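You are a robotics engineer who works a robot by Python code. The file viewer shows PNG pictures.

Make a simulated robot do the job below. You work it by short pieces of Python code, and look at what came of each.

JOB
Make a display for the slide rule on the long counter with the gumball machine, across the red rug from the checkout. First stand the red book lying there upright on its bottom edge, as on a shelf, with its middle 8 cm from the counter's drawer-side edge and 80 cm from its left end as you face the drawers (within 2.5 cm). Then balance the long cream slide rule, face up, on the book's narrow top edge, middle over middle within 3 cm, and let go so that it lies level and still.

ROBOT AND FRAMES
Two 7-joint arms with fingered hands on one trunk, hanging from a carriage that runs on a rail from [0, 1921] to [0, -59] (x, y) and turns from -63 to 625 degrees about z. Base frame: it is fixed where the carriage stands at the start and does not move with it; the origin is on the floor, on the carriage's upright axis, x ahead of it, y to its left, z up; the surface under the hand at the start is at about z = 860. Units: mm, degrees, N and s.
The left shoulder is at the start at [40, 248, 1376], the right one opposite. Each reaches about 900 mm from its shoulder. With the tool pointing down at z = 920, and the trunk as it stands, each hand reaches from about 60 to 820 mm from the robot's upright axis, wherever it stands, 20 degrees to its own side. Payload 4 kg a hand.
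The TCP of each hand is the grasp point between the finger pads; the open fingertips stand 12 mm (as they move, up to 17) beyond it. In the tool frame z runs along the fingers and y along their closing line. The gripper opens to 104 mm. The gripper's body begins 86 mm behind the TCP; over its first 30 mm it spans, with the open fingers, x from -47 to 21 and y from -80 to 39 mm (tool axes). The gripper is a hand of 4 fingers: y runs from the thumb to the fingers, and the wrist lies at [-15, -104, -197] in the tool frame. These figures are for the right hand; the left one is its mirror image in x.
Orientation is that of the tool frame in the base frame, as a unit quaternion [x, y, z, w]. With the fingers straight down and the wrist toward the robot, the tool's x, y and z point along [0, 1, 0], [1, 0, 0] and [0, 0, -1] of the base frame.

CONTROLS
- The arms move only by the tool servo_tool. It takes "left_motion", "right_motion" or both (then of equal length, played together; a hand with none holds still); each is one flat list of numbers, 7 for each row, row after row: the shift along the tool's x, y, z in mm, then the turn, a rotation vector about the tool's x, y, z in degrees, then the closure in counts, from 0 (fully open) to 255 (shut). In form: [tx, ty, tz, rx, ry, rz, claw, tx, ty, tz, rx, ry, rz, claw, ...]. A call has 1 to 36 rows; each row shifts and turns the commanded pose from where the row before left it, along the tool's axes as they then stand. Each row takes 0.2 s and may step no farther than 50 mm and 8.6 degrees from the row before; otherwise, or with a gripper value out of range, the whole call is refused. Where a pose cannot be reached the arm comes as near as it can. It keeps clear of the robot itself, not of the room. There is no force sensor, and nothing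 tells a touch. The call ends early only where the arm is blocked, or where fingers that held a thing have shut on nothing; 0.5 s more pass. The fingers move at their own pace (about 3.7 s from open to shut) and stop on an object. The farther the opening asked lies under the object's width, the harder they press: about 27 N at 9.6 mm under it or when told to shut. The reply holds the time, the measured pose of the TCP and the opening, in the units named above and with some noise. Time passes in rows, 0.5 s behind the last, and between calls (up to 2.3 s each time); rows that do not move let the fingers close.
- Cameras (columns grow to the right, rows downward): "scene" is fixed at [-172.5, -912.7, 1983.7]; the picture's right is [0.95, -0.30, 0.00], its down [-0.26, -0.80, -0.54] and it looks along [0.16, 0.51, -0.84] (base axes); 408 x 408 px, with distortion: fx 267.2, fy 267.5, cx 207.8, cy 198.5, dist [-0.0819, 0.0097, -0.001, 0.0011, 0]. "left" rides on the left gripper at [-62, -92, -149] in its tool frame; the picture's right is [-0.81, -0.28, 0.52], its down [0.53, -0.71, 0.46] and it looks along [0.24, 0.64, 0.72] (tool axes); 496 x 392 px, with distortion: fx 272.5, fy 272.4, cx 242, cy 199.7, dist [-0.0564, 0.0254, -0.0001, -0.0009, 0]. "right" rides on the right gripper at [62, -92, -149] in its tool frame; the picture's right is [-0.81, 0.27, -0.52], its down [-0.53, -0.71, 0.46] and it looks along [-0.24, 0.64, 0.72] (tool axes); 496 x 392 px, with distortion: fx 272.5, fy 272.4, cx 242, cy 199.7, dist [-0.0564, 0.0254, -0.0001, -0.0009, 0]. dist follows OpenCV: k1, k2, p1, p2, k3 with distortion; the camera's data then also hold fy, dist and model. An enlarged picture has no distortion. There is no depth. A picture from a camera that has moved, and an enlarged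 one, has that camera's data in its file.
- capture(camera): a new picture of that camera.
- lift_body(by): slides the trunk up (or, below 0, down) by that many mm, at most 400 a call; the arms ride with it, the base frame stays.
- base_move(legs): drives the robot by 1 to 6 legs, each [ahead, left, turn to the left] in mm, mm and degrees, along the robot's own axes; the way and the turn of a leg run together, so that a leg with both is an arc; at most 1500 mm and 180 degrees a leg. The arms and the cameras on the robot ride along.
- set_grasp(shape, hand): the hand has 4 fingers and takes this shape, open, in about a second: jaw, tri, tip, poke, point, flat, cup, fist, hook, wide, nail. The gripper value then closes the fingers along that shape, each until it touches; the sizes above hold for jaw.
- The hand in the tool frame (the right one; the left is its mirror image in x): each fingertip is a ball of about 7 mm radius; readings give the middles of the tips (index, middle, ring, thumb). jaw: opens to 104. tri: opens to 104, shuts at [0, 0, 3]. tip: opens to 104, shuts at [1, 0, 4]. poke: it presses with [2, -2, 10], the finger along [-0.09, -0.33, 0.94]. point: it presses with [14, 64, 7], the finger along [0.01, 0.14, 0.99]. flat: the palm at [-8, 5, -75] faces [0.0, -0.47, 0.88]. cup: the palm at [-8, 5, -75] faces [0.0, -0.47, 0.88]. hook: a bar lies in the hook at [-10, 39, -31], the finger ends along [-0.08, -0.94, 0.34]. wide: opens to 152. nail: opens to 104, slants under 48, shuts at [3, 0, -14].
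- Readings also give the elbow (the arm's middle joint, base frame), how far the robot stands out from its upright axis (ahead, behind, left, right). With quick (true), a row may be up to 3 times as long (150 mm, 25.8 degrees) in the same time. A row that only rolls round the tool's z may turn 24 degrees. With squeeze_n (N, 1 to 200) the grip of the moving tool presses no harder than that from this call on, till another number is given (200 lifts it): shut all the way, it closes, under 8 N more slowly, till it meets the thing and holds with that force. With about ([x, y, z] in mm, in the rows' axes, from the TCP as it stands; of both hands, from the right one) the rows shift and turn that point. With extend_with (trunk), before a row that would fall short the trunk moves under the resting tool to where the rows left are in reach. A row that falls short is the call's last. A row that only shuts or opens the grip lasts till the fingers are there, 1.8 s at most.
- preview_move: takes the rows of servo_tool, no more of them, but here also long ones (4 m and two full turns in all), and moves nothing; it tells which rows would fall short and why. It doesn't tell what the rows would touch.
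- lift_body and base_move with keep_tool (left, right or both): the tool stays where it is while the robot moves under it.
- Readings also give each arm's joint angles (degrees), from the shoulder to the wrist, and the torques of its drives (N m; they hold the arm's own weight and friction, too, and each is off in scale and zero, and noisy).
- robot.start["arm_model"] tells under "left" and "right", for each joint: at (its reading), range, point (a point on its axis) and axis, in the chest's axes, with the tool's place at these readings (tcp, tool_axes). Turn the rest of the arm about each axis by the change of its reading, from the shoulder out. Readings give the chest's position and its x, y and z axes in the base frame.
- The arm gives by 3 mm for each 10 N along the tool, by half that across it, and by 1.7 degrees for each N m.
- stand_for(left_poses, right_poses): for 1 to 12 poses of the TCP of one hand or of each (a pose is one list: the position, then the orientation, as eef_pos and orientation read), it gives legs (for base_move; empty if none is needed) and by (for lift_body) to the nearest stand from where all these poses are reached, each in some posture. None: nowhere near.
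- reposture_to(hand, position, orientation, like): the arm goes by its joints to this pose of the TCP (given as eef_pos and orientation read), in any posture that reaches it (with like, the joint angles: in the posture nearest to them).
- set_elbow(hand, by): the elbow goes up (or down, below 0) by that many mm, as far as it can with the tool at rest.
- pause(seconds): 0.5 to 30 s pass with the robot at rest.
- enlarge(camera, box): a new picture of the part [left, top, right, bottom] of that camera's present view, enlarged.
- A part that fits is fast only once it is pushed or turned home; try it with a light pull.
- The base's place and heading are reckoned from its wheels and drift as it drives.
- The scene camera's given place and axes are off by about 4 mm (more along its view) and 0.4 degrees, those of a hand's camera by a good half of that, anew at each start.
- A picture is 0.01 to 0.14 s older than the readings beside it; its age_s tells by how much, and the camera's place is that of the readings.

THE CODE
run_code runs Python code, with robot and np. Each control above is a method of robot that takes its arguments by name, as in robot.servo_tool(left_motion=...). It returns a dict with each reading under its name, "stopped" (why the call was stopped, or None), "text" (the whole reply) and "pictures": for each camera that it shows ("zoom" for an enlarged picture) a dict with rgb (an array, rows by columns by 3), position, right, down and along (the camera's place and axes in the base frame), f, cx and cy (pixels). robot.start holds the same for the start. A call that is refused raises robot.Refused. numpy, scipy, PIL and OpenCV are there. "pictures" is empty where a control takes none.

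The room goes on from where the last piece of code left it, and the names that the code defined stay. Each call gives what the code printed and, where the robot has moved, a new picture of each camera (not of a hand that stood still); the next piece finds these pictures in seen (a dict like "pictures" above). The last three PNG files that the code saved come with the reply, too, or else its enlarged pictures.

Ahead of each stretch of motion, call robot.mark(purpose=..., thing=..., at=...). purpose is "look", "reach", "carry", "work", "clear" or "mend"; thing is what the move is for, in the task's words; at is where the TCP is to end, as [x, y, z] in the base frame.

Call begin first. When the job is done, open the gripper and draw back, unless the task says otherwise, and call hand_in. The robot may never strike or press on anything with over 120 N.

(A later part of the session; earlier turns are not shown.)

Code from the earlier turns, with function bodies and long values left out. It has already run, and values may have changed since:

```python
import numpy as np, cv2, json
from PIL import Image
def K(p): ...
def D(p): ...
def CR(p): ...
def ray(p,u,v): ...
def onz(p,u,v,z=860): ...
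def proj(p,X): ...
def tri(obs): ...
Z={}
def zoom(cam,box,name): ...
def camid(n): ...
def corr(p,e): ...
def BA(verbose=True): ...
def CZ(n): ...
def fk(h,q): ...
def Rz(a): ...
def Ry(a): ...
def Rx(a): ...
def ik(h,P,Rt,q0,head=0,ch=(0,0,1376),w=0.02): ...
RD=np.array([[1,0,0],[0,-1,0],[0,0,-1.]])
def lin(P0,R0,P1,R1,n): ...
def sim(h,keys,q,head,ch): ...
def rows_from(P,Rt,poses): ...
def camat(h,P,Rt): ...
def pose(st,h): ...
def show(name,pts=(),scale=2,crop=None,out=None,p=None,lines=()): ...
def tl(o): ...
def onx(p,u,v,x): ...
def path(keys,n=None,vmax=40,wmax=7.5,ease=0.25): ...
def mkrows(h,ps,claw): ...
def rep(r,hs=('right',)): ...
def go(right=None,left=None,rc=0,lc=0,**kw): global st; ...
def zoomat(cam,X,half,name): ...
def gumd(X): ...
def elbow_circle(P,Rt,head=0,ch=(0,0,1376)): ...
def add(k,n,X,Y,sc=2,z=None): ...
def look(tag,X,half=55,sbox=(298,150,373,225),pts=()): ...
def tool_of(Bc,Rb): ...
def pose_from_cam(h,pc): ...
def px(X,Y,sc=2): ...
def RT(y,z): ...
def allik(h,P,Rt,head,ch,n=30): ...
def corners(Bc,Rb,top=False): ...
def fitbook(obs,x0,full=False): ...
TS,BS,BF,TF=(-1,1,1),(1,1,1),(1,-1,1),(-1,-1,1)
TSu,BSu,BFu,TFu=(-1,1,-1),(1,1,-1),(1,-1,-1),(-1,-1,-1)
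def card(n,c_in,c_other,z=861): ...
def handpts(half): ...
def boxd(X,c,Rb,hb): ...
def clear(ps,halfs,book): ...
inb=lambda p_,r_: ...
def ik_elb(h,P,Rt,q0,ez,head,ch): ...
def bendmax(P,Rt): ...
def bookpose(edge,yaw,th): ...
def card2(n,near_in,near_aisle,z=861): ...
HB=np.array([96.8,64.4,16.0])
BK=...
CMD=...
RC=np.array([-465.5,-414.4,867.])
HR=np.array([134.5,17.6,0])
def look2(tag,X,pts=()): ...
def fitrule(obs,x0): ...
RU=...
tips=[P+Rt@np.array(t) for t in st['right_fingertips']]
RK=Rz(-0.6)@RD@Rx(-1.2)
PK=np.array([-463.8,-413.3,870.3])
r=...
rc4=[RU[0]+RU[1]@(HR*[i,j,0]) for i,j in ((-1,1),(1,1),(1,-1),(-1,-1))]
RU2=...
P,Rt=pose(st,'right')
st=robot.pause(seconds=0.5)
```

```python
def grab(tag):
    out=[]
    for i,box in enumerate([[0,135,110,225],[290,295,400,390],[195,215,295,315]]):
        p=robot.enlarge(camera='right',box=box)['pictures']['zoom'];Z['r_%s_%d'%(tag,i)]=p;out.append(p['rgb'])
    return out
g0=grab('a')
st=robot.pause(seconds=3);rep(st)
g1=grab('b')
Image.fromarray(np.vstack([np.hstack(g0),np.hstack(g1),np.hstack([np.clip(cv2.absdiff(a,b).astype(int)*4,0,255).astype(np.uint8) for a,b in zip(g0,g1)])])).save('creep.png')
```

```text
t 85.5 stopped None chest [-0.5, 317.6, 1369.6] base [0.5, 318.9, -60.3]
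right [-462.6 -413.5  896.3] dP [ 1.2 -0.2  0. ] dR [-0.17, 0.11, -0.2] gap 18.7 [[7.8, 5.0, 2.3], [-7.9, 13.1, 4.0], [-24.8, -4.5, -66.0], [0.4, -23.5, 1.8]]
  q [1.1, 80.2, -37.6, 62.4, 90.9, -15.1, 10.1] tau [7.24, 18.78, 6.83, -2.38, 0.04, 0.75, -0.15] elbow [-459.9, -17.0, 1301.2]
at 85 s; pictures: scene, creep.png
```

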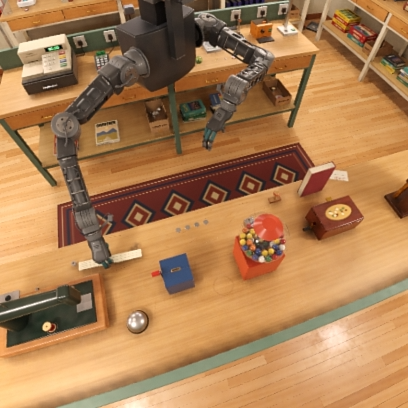

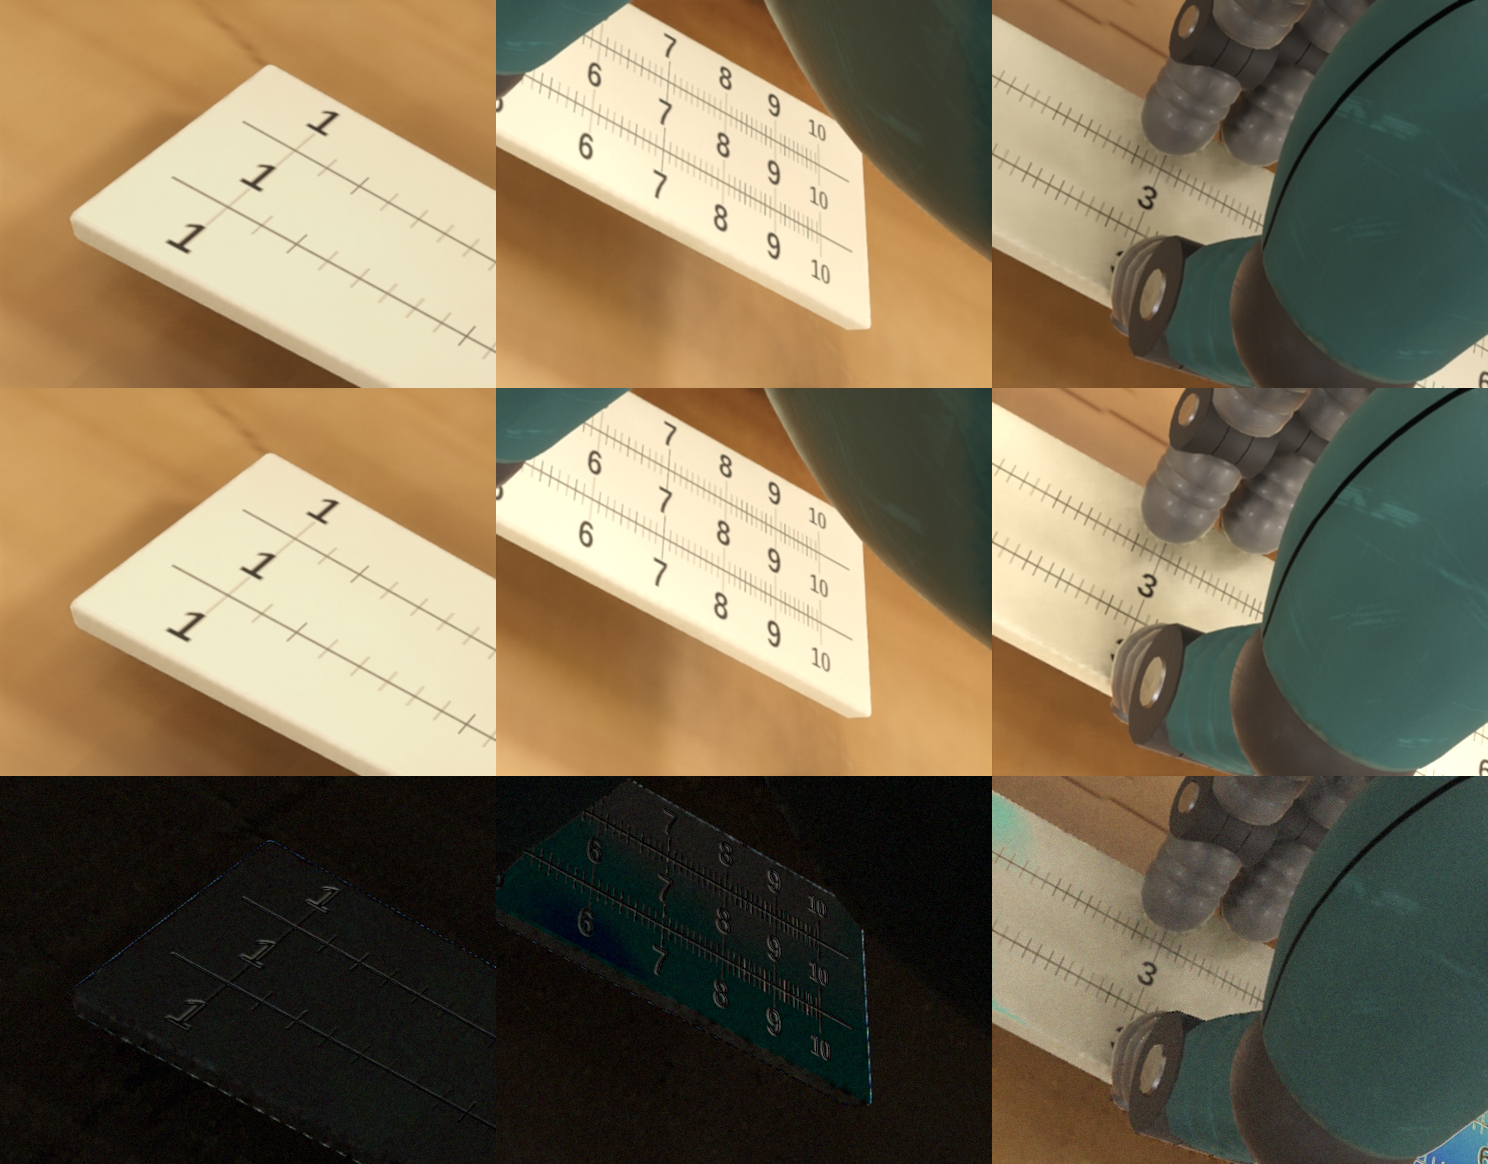

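```python
P,Rt=pose(st,'right');CMD['right']=(P,Rt);CH=np.array(st['chest position'])
GR=(Rt.T@(RU2[0]-P),Rt.T@RU2[1])   # rule (top centre) in the tool frame
def tool_for_rule(c_,r_): Rt=r_@GR[1].T;return np.array(c_,float)-Rt@GR[0],Rt
k1=tool_for_rule([-270,-340,1085],Rz(-12))
pr=path([CMD['right'],tool_for_rule([-450,-398,935],Rz(-3)@Ry(2.5)),k1],vmax=36,ease=0.3)
for a_ in range(0,51,5):
    Tz=lambda X:(np.array(X)-CH)@Rz(a_).T+CH
    H=handpts(20);X=Tz(k1[0]+H[:,:3]@k1[1].T);Y=Tz([np.array([-270,-340,1085])+Rz(-12)@[t,w,0] for t in np.linspace(-135,135,9) for w in (-18,18)])
    print(a_,Tz(k1[0]),'gum',round(min((gumd(X)-H[:,3]).min(),gumd(Y).min())),'book',round(min((boxd(X,*BK,HB)-H[:,3]).min(),boxd(Y,*BK,HB).min())))
pv=robot.preview_move(right_motion=mkrows('right',pr,255))['text'];print(len(pr),pv)
if pv.startswith('every'):
    robot.mark(purpose='carry',thing='slide rule',at=[548,-354,1069])
    r=go(right=pr,rc=255)
    g2=grab('c')
    Image.fromarray(np.vstack([np.hstack(g1),np.hstack(g2)])).save('creep.png')
```

```text
0 [-272.8 -346.6 1094.6] gum 234 book 619
5 [-213.8 -367.8 1094.6] gum 180 book 560
10 [-153.3 -383.8 1094.6] gum 138 book 501
15 [ -91.6 -394.4 1094.6] gum 119 book 441
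20 [ -29.2 -399.7 1094.6] gum 110 book 379
25 [  33.5 -399.4 1094.6] gum 82 book 317
30 [  95.8 -393.7 1094.6] gum 64 book 257
35 [ 157.5 -382.6 1094.6] gum 66 book 199
40 [ 217.9 -366.2 1094.6] gum 64 book 145
45 [ 276.6 -344.6 1094.6] gum 79 book 106
50 [ 333.3 -317.9 1094.6] gum 114 book 98
11 every row is in reach
right fingertips at the last pose, as now bent (base frame): [[-267.0, -352.0, 1094.0], [-284.0, -357.0, 1091.0], [-303.0, -334.0, 1159.0], [-269.0, -323.0, 1093.0]]
t 88.0 stopped None chest [-0.5, 317.7, 1369.6] base [0.5, 318.9, -60.3]
right [-274.4 -344.2 1095. ] dP [-1.6  2.4  0.4] dR [0.28, -0.26, 0.46] gap 18.7 [[7.8, 5.0, 2.3], [-7.9, 13.1, 4.0], [-24.8, -4.5, -66.0], [0.4, -23.5, 1.8]]
  q [16.8, 110.3, -43.7, 116.2, 51.9, -40.0, 85.9] tau [7.46, 14.22, 7.75, -2.75, -0.29, 0.3, -0.19] elbow [-468.5, 14.0, 1463.3]
at 88 s; pictures: scene, right, creep.png
```

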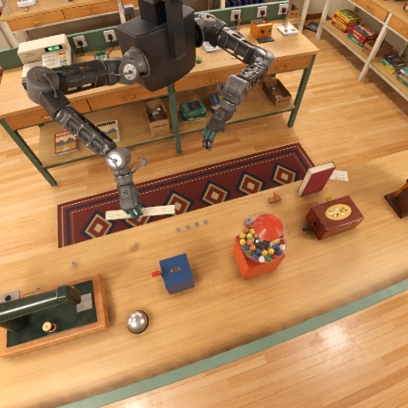

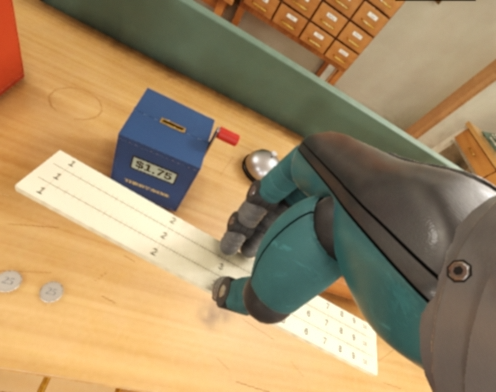

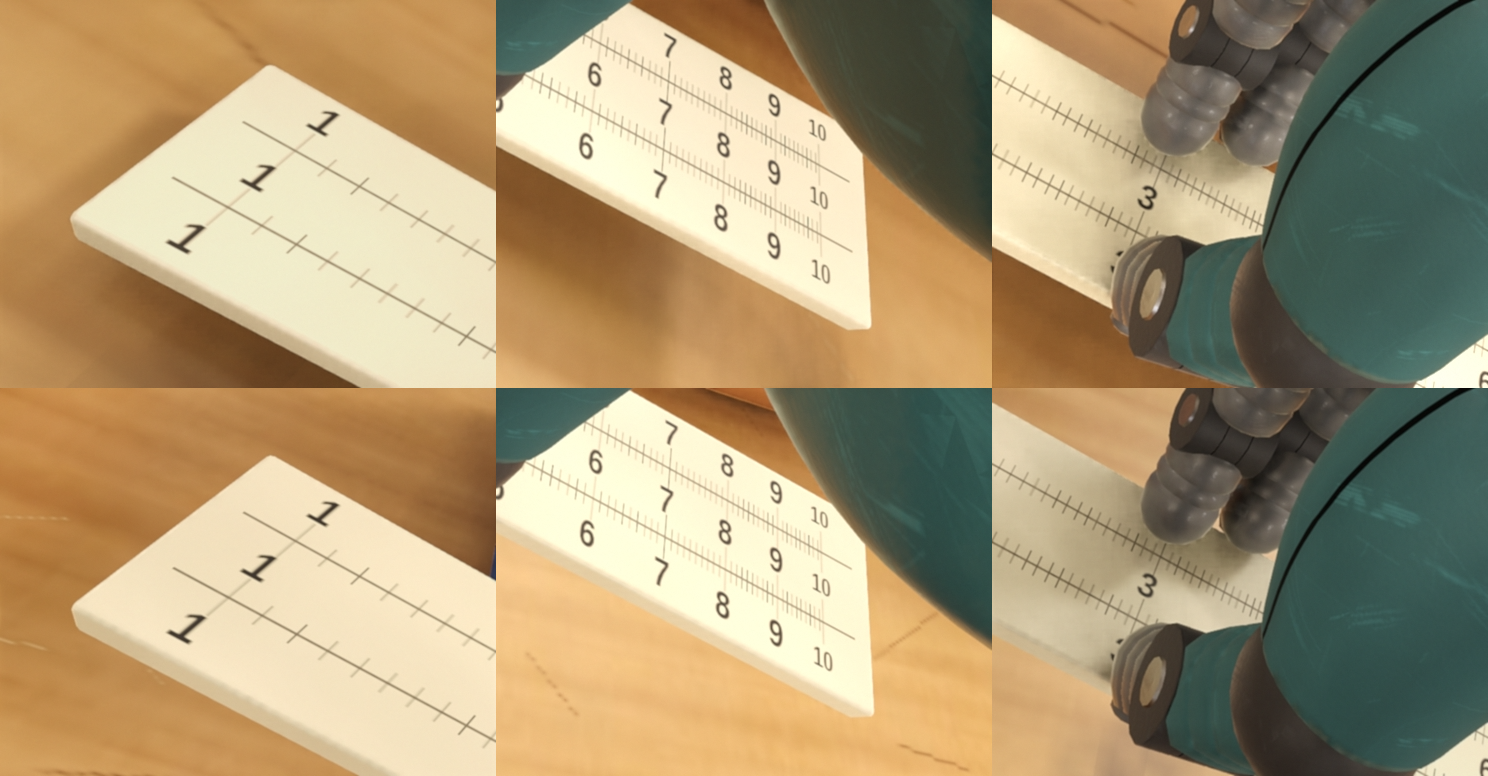

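```python
robot.mark(purpose='carry',thing='slide rule',at=[548,-354,1069])
st=robot.base_move(legs=[[0,0,50]]);CMD={'left':pose(st,'left'),'right':pose(st,'right')};rep(st)
CH=np.array(st['chest position']);HEAD=st['robot x, y, heading'][2]
g3=grab('d')
Image.fromarray(np.vstack([np.hstack(g2),np.hstack(g3)])).save('creep.png')
RH=(np.array([548,-347.7,1082.]),Rz(2))
pr=path([CMD['right'],tool_for_rule([450,-335,1098],Rz(18)),tool_for_rule(*RH)],vmax=26,wmax=5,ease=0.35)
print([round(gumd(elbow_circle(*k,HEAD,CH)[0]).min()) for k in pr])
pv=robot.preview_move(right_motion=mkrows('right',pr+[tool_for_rule(RH[0]-[0,0,25],RH[1]),tool_for_rule(RH[0]+[0,0,30],RH[1])],255))['text'];print(len(pr),pv)
```

```text
t 90.5 stopped None chest [-0.5, 317.8, 1369.6] base [-1.0, 314.2, -11.5]
right [ 320.4 -322.7 1095.1] dP [0. 0. 0.] dR [0.0, 0.0, 0.0] gap 18.7 [[7.8, 5.0, 2.3], [-7.9, 13.1, 4.0], [-24.8, -4.5, -66.0], [0.4, -23.5, 1.8]]
  q [16.7, 110.3, -43.7, 116.0, 52.1, -40.0, 85.7] tau [7.71, 14.73, 7.45, -2.3, -0.48, 0.32, -0.07] elbow [-72.6, -237.3, 1463.2]
[375, 362, 345, 328, 315, 309, 308, 315, 326, 337, 345]
11 every row is in reach
right fingertips at the last pose, as now bent (base frame): [[557.0, -361.0, 1120.0], [542.0, -370.0, 1117.0], [519.0, -352.0, 1185.0], [549.0, -332.0, 1119.0]]
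at 90 s; pictures: scene, right, left, creep.png
```

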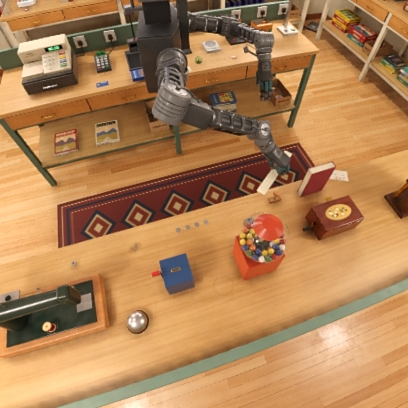

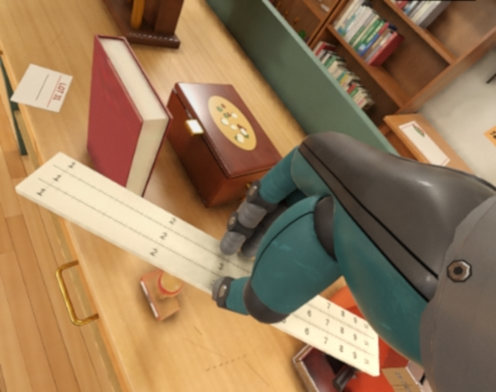

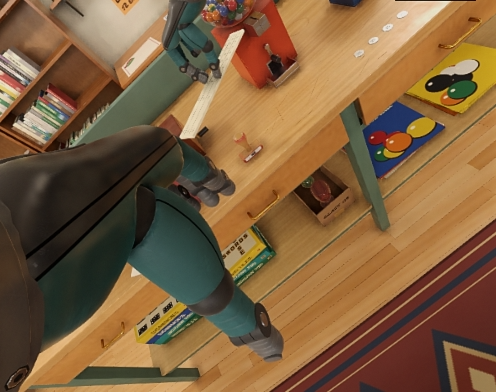

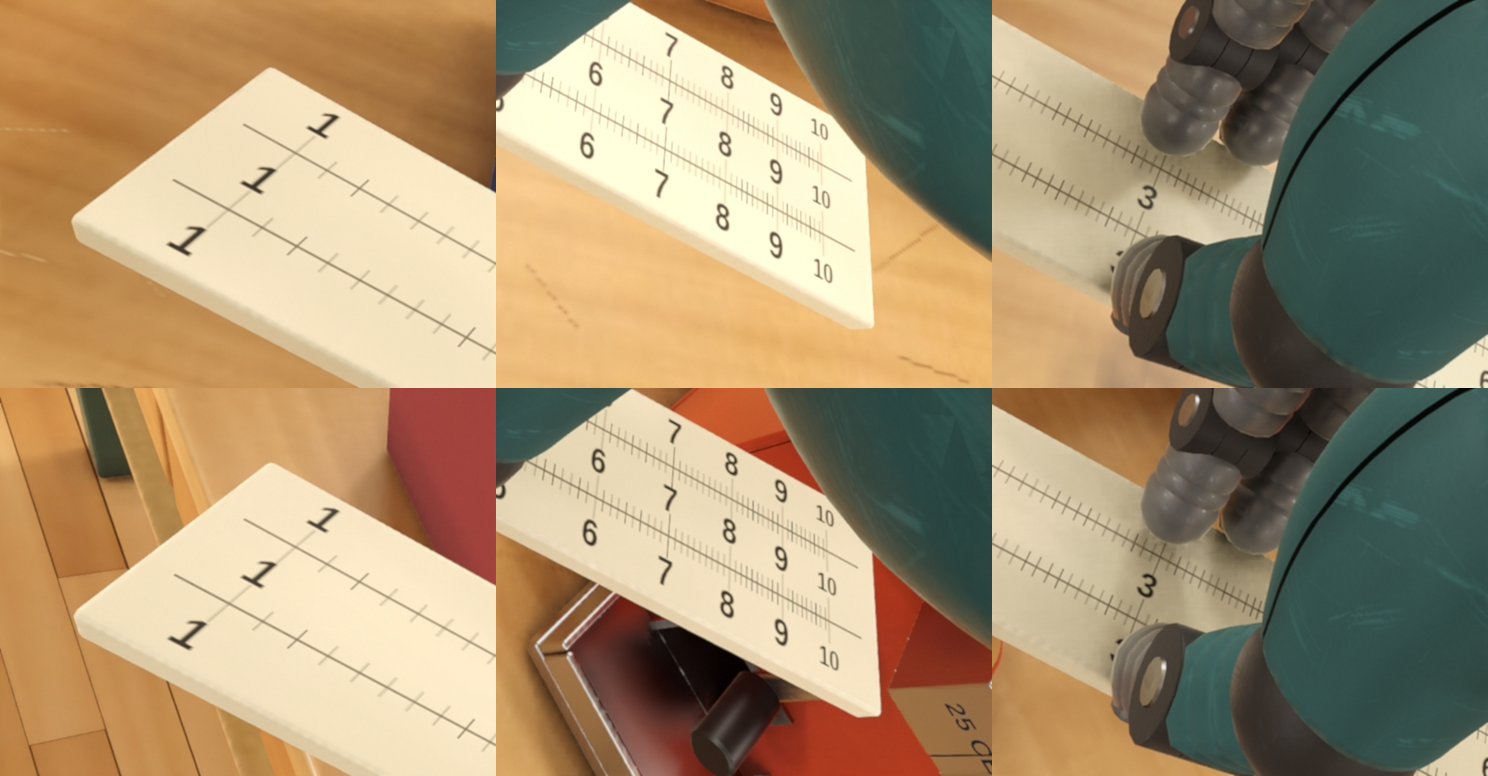

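```python
Z['r_29']=robot.capture(camera='right')['pictures']['right']
GR=(GR[0],GR[1]@Ry(0.9))
pr=path([CMD['right'],tool_for_rule([450,-335,1098],Rz(18)),tool_for_rule(*RH)],vmax=26,wmax=5,ease=0.35)
robot.mark(purpose='carry',thing='slide rule',at=tool_for_rule([548,-347.7,1060],Rz(2))[0].tolist())
r=go(right=pr,rc=255)
rcs=lambda RU:[RU[0]+RU[1]@(HR*[i,j,0]) for i,j in ((-1,1),(1,1),(1,-1),(-1,-1))]
zoom('scene',[280,130,365,215],'s_30');Z['r_30']=robot.capture(camera='right')['pictures']['right']
for n in ('r_29','s_30','r_30'): show(n,rcs(RH)+corners(*BK))
```

```text
t 93.7 stopped None chest [-0.5, 317.6, 1369.6] base [-1.0, 314.2, -11.5]
right [ 549.1 -357.4 1090.3] dP [ 2.3 -2.6 -1.2] dR [-0.22, -0.02, 0.12] gap 18.7 [[7.8, 5.0, 2.3], [-7.9, 13.1, 4.0], [-24.8, -4.5, -66.0], [0.4, -23.5, 1.8]]
  q [54.0, 42.0, -35.6, 61.5, 16.1, -86.4, 78.5] tau [18.89, 5.97, 5.8, 4.09, -0.69, 0.36, -0.12] elbow [167.1, -176.9, 1241.2]
s_30 (408, 408, 3) 1215.4 -330.6 325.7
at 94 s; pictures: scene, right, r_29_v.png, s_30_v.png, r_30_v.png
```

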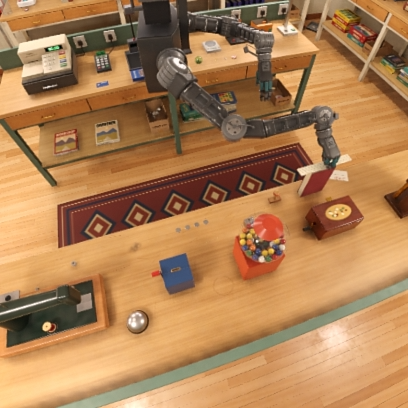

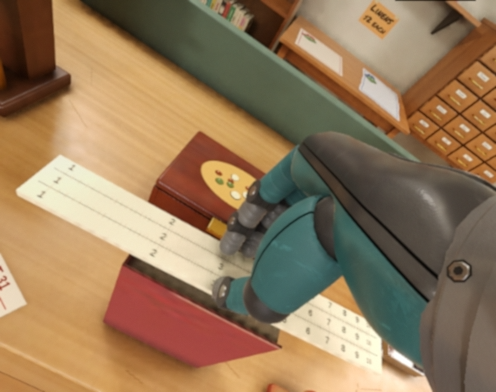

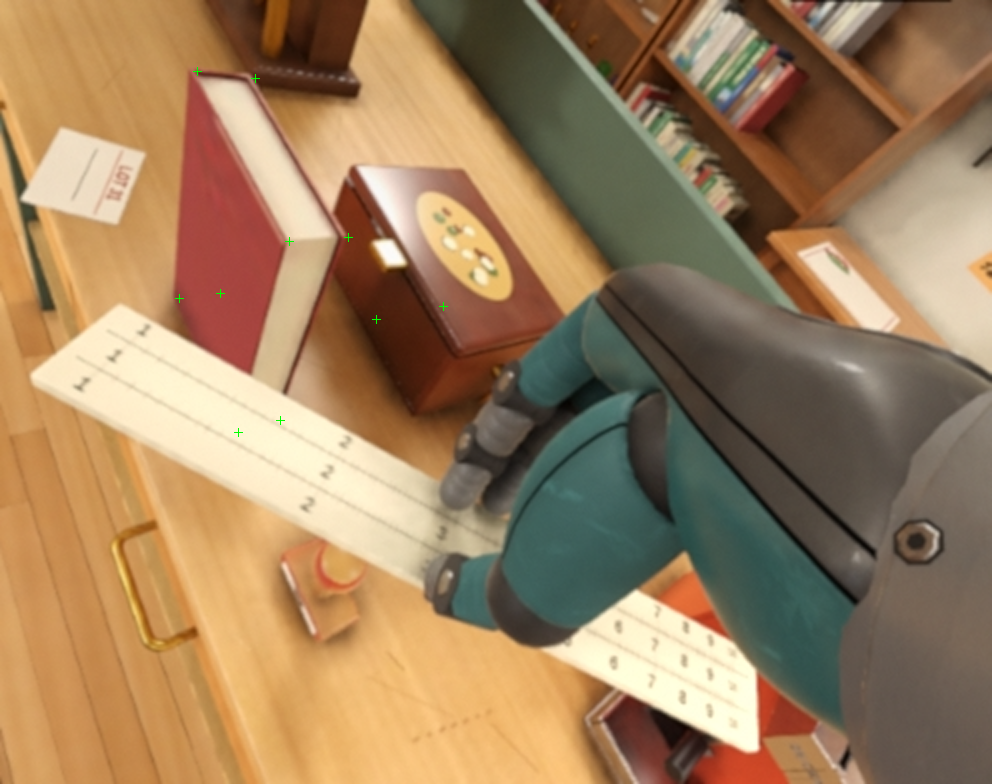

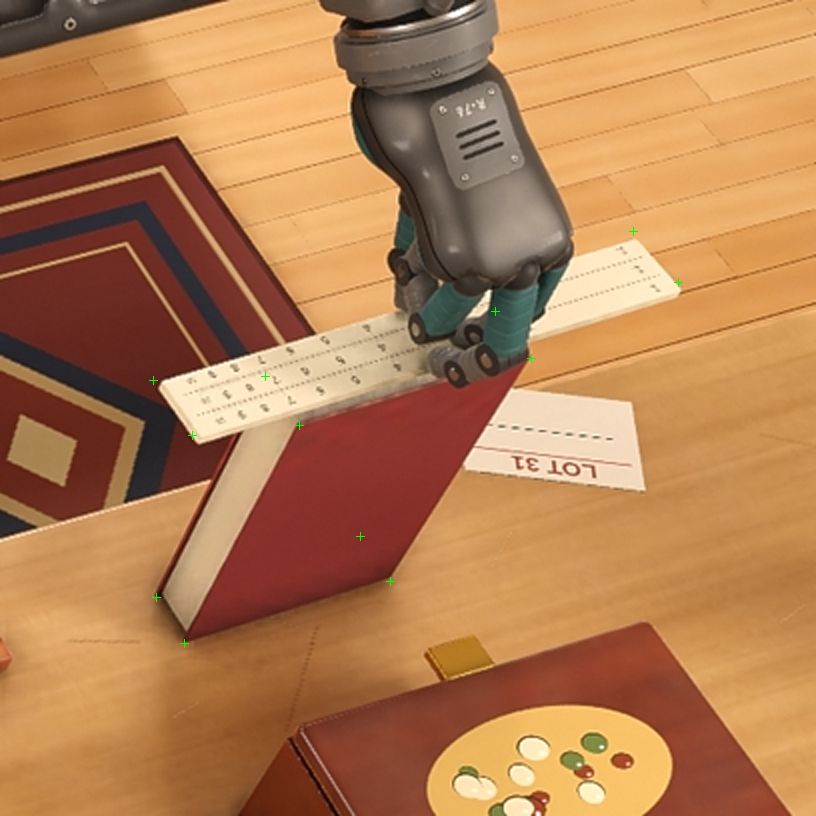

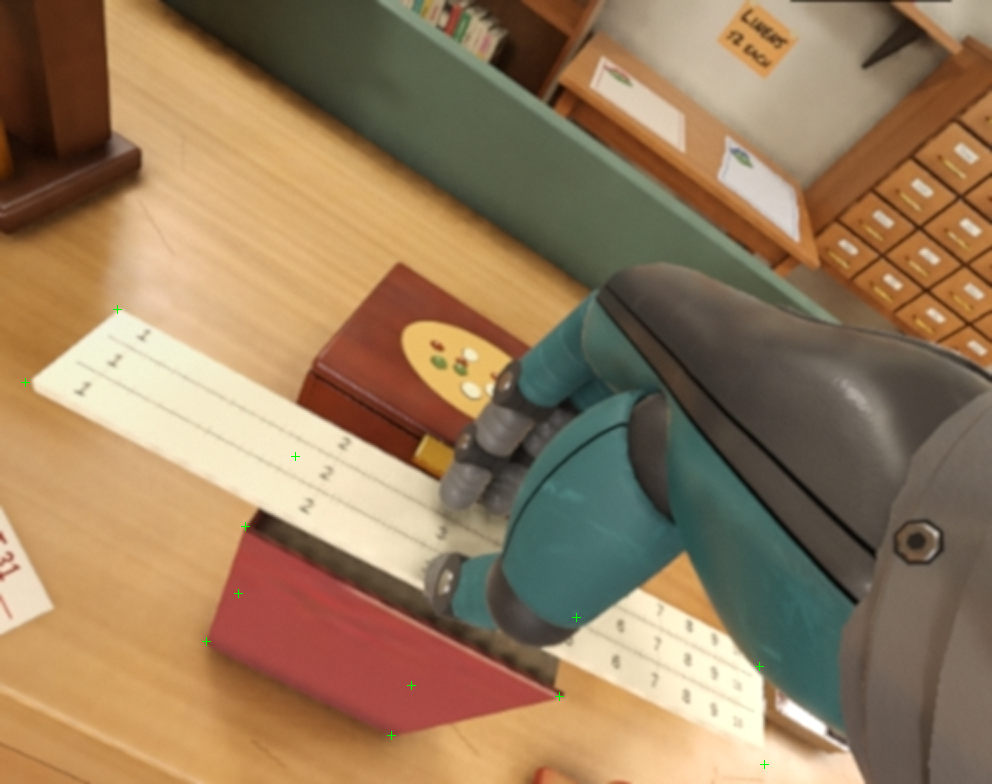

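```python
RU3=fitrule([('s_30',(-1,1),(159,382)),('s_30',(-1,-1),(199,439)),('s_30',(1,1),(637,238)),('s_30',(1,-1),(682,291)),('r_30',(1,1),(32,381)),('r_30',(1,-1),(122,309)),('r_30',(-1,1),(764,748)),('r_30',(-1,-1),(762,657))],RH)
BK2=fitbook([('s_30',TF,(300,425)),('s_30',BFu,(158,594)),('s_30',BF,(187,640)),('s_30',BS,(390,577)),('r_30',TSu,(247,526)),('r_30',TFu,(566,695)),('r_30',BSu,(207,643)),('r_30',BFu,(398,735))],BK)
P,Rt=CMD['right'];GR=(Rt.T@(RU3[0]-P),Rt.T@RU3[1])
RF=(np.array([BK2[0][0],BK2[0][1],1065.]),Rz(2))
ps=path([CMD['right'],tool_for_rule(RF[0]+[0,0,6],RF[1]),tool_for_rule(*RF)],n=5,ease=0.3)
r=go(right=ps,rc=255)
zoom('scene',[288,135,358,205],'s_31');Z['r_31']=robot.capture(camera='right')['pictures']['right'];zoom('right',[110,215,320,370],'r_31z')
for n in ('s_31','r_31','r_31z'): show(n,rcs(RF)+corners(*BK2))
```

```text
rule top centre [ 549.  -351.1 1081.4] yaw,pitch,roll [2.2 1.  0.1] res [ 0.6  0.4  0.1 -0.3 -0.5  0.6 -0.8 -0.5  0.2 -0.9 -0.2 -0.3  0.4  1.2 -0.7 -0.8]
book [ 547.6 -347.8  957.3] yaw(y axis) -89.0 up [-0.0, 0.0, 1.0] res mm [-0.6  0.9 -1.5  2.5 -1.5  2.4 -0.4  1.8 -0.7  1.3 -2.7  0.1 -0.3 -0.4 -2.9 -0.3]
t 95.0 stopped None chest [-0.7, 317.6, 1369.6] base [-1.0, 314.2, -11.5]
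right [ 547.3 -354.3 1073.7] dP [ 2.1 -2.9 -1.4] dR [0.12, 0.37, -0.15] gap 18.7 [[7.8, 5.0, 2.3], [-7.9, 13.1, 4.0], [-24.8, -4.5, -66.0], [0.4, -23.5, 1.8]]
  q [51.8, 42.0, -35.2, 62.2, 15.8, -85.3, 80.5] tau [18.2, 7.47, 6.35, 4.5, -0.67, 0.41, -0.08] elbow [158.1, -175.5, 1232.0]
s_31 (408, 408, 3) 1476.1 -446.0 365.4
r_31z (388, 496, 3) 628.0 311.6 -25.2
at 95 s; pictures: scene, right, s_31_v.png, r_31_v.png, r_31z_v.png
```

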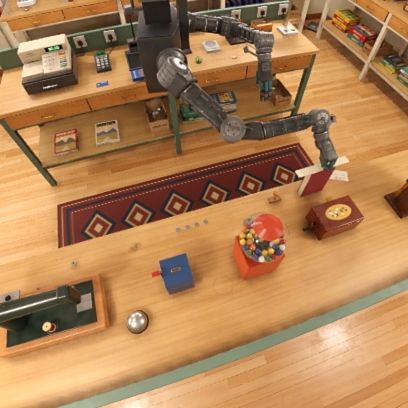

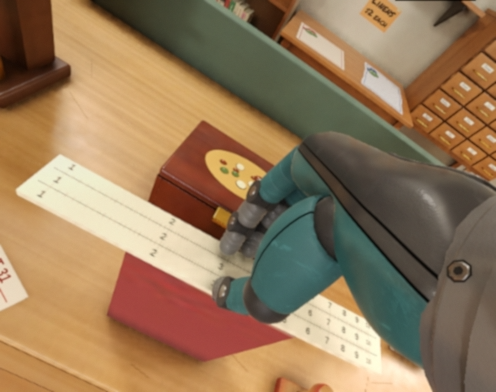

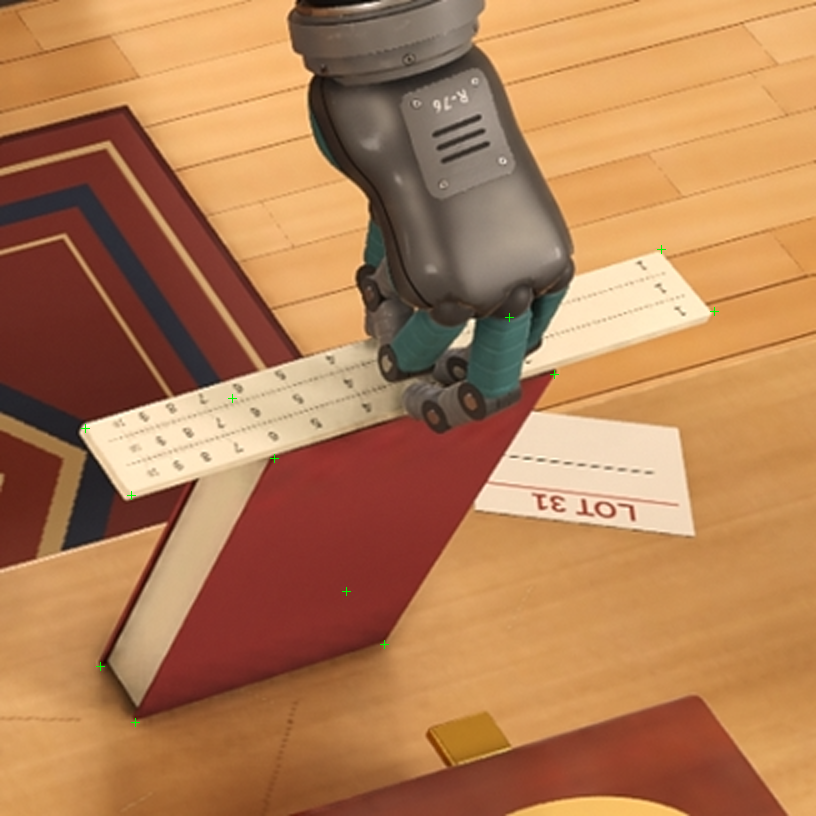

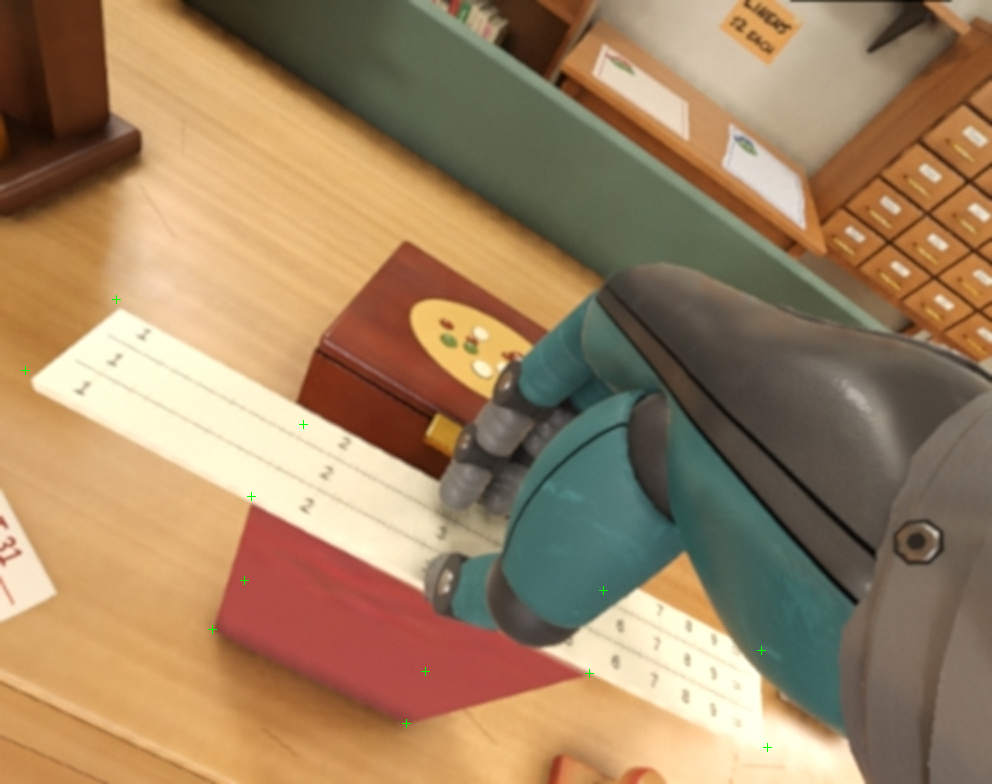

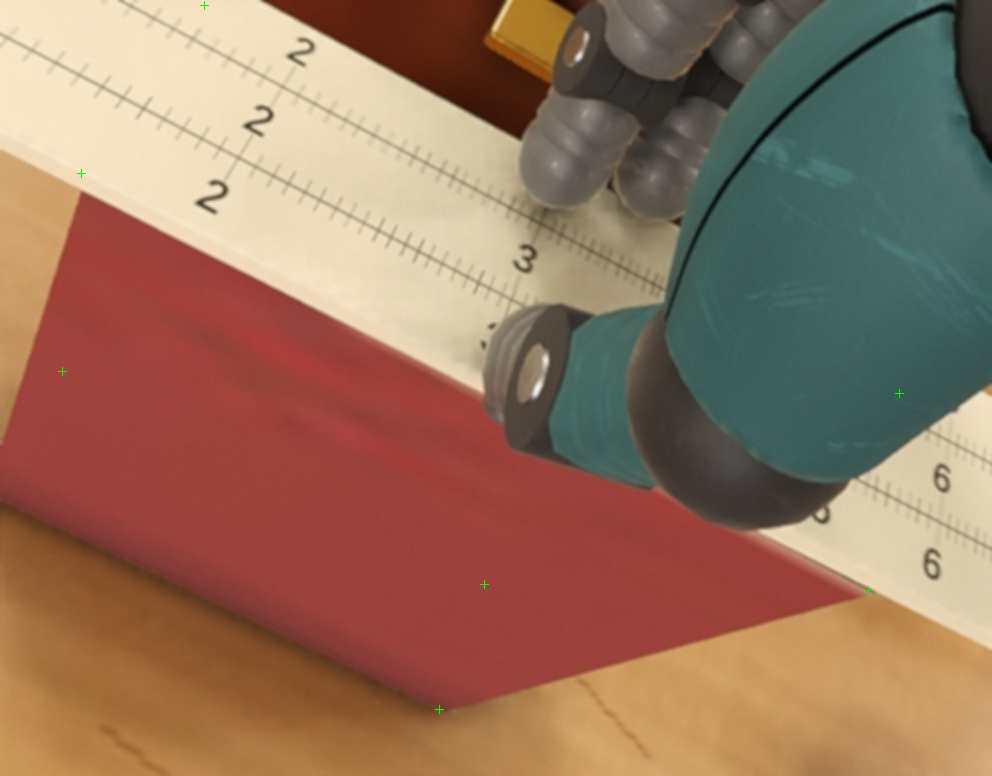

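```python
P,Rt=CMD['right']
r=go(right=[(P+[0,0,-1.6],Rt)],rc=255)
robot.mark(purpose='clear',thing='slide rule',at=[500,-250,1150])
r=go(right=[CMD['right']],rc=105)
zoom('scene',[288,135,358,205],'s_32');Z['r_32']=robot.capture(camera='right')['pictures']['right']
RF=(np.array([BK2[0][0],BK2[0][1],1060.]),Rz(2))
for n in ('s_32','r_32'): show(n,rcs(RF)+corners(*BK2))
```

```text
t 95.6 stopped None chest [-0.7, 317.6, 1369.6] base [-1.0, 314.2, -11.5]
right [ 547.3 -352.9 1072.3] dP [ 2.1 -1.5 -1.2] dR [0.13, 0.25, -0.15] gap 18.7 [[7.8, 5.0, 2.3], [-7.9, 13.1, 4.0], [-24.8, -4.5, -66.0], [0.4, -23.5, 1.8]]
  q [51.7, 41.9, -35.2, 62.2, 15.8, -85.1, 80.6] tau [18.46, 6.05, 5.97, 4.18, -0.71, 0.4, -0.12] elbow [158.1, -175.5, 1232.0]
t 96.9 stopped None chest [-0.6, 317.6, 1369.6] base [-1.0, 314.2, -11.5]
right [ 547.5 -352.9 1072.6] dP [ 2.3 -1.5 -0.9] dR [0.13, 0.25, -0.15] gap 61.3 [[9.6, 37.4, 3.9], [-8.5, 37.4, 4.8], [-25.0, -7.1, -54.9], [-0.8, -39.3, 3.3]]
  q [51.7, 41.9, -35.2, 62.2, 15.8, -85.2, 80.5] tau [17.91, 6.79, 5.99, 4.03, -0.62, 0.31, -0.14] elbow [158.1, -175.5, 1232.0]
s_32 (408, 408, 3) 1476.1 -446.0 365.4
at 97 s; pictures: scene, right, s_32.png, s_32_v.png, r_32_v.png
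```

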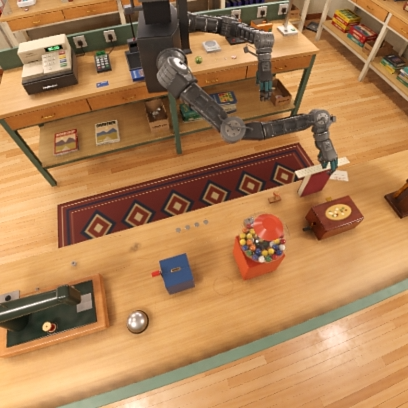

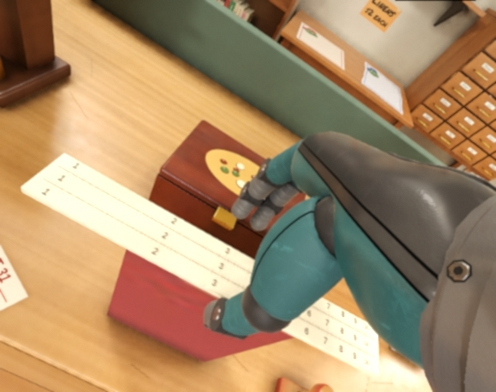

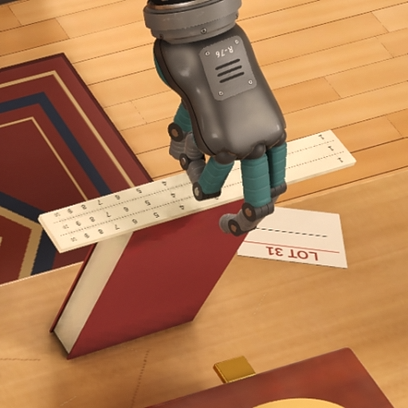

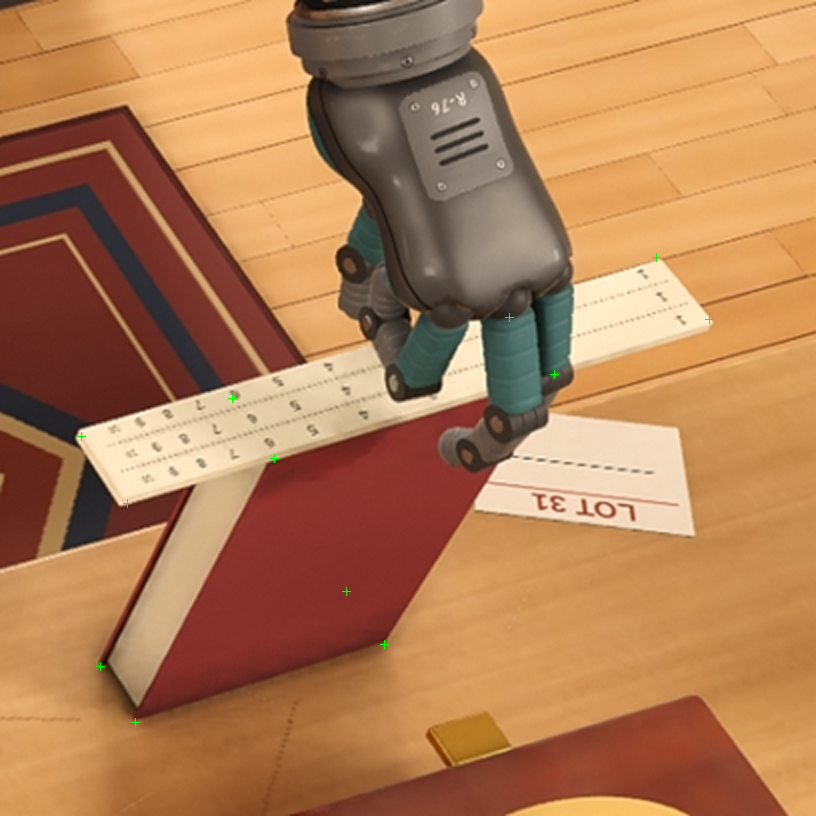

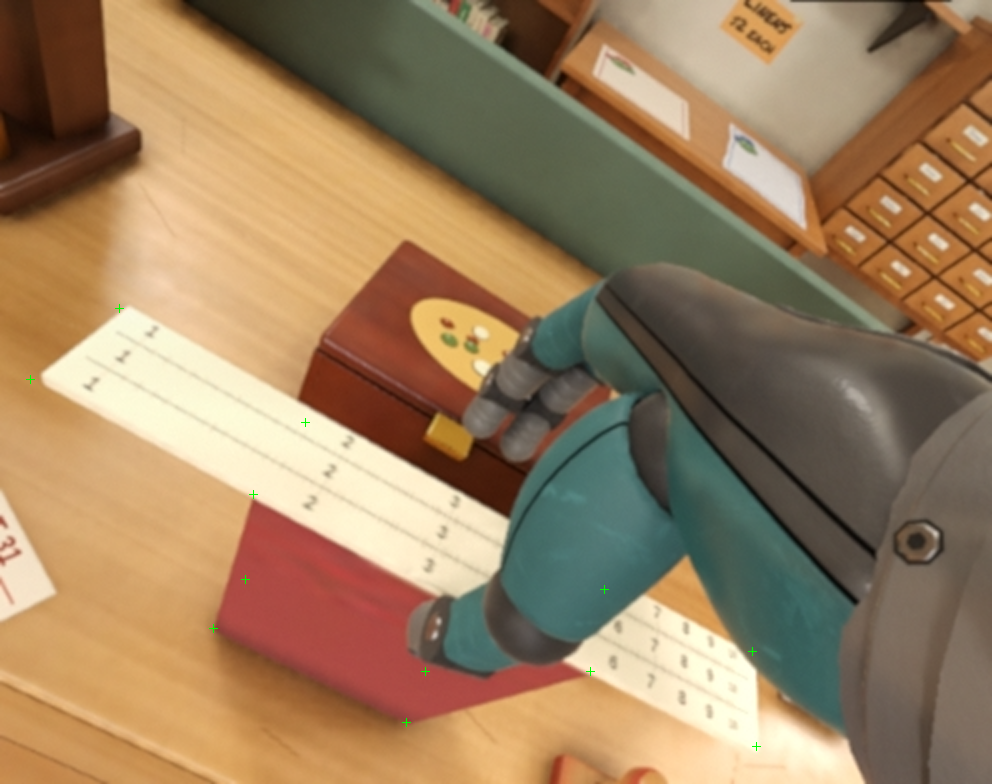

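```python
P,Rt=CMD['right']
pr=path([CMD['right'],(P+[0,1,38],Rt),(P+[-30,45,70],Rz(14)@Rt),([425,-205,1150],Rz(48)@RD)],vmax=36,ease=0.25)
pv=robot.preview_move(right_motion=mkrows('right',pr,0))['text'];print(len(pr),pv,[p_.round().tolist() for p_,_ in pr[:4]])
print([round(gumd(elbow_circle(*k,HEAD,CH)[0]).min()) for k in pr])
if pv.startswith('every'):
    robot.mark(purpose='clear',thing='slide rule',at=[425,-205,1150])
    r=go(right=pr,rc=0)
zoom('scene',[288,135,358,205],'s_33');Z['r_33']=robot.capture(camera='right')['pictures']['right']
zoomat('right',[560,-340,1000],130,'r_33z')
for n in ('s_33','r_33','r_33z'): show(n,[])
```

```text
11 every row is in reach
right fingertips at the last pose, as now bent (base frame): [[461.0, -225.0, 1146.0], [449.0, -238.0, 1146.0], [405.0, -220.0, 1205.0], [398.0, -180.0, 1147.0]] [[545.0, -351.0, 1084.0], [545.0, -351.0, 1105.0], [541.0, -344.0, 1124.0], [526.0, -322.0, 1139.0]]
[339, 339, 335, 322, 313, 309, 308, 308, 310, 311, 312]
t 99.5 stopped None chest [-0.6, 317.5, 1369.3] base [-1.0, 314.2, -11.5]
right [ 425.8 -205.4 1150. ] dP [ 0.8 -0.4  0. ] dR [-0.15, 0.06, 0.05] gap 97.3 [[8.6, 57.2, 3.4], [-8.6, 58.6, 4.7], [-25.0, -7.1, -54.9], [1.4, -60.1, 1.6]]
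  q [29.4, 72.9, -25.9, 116.6, 45.5, -83.8, 62.8] tau [11.29, 9.74, 8.51, 0.97, -0.49, 0.36, -0.14] elbow [6.4, -248.7, 1287.3]
s_33 (408, 408, 3) 1476.1 -446.0 365.4
r_33z (388, 496, 3) 503.0 272.3 227.5
at 100 s; pictures: scene, right, s_33_v.png, r_33_v.png, r_33z_v.png
```

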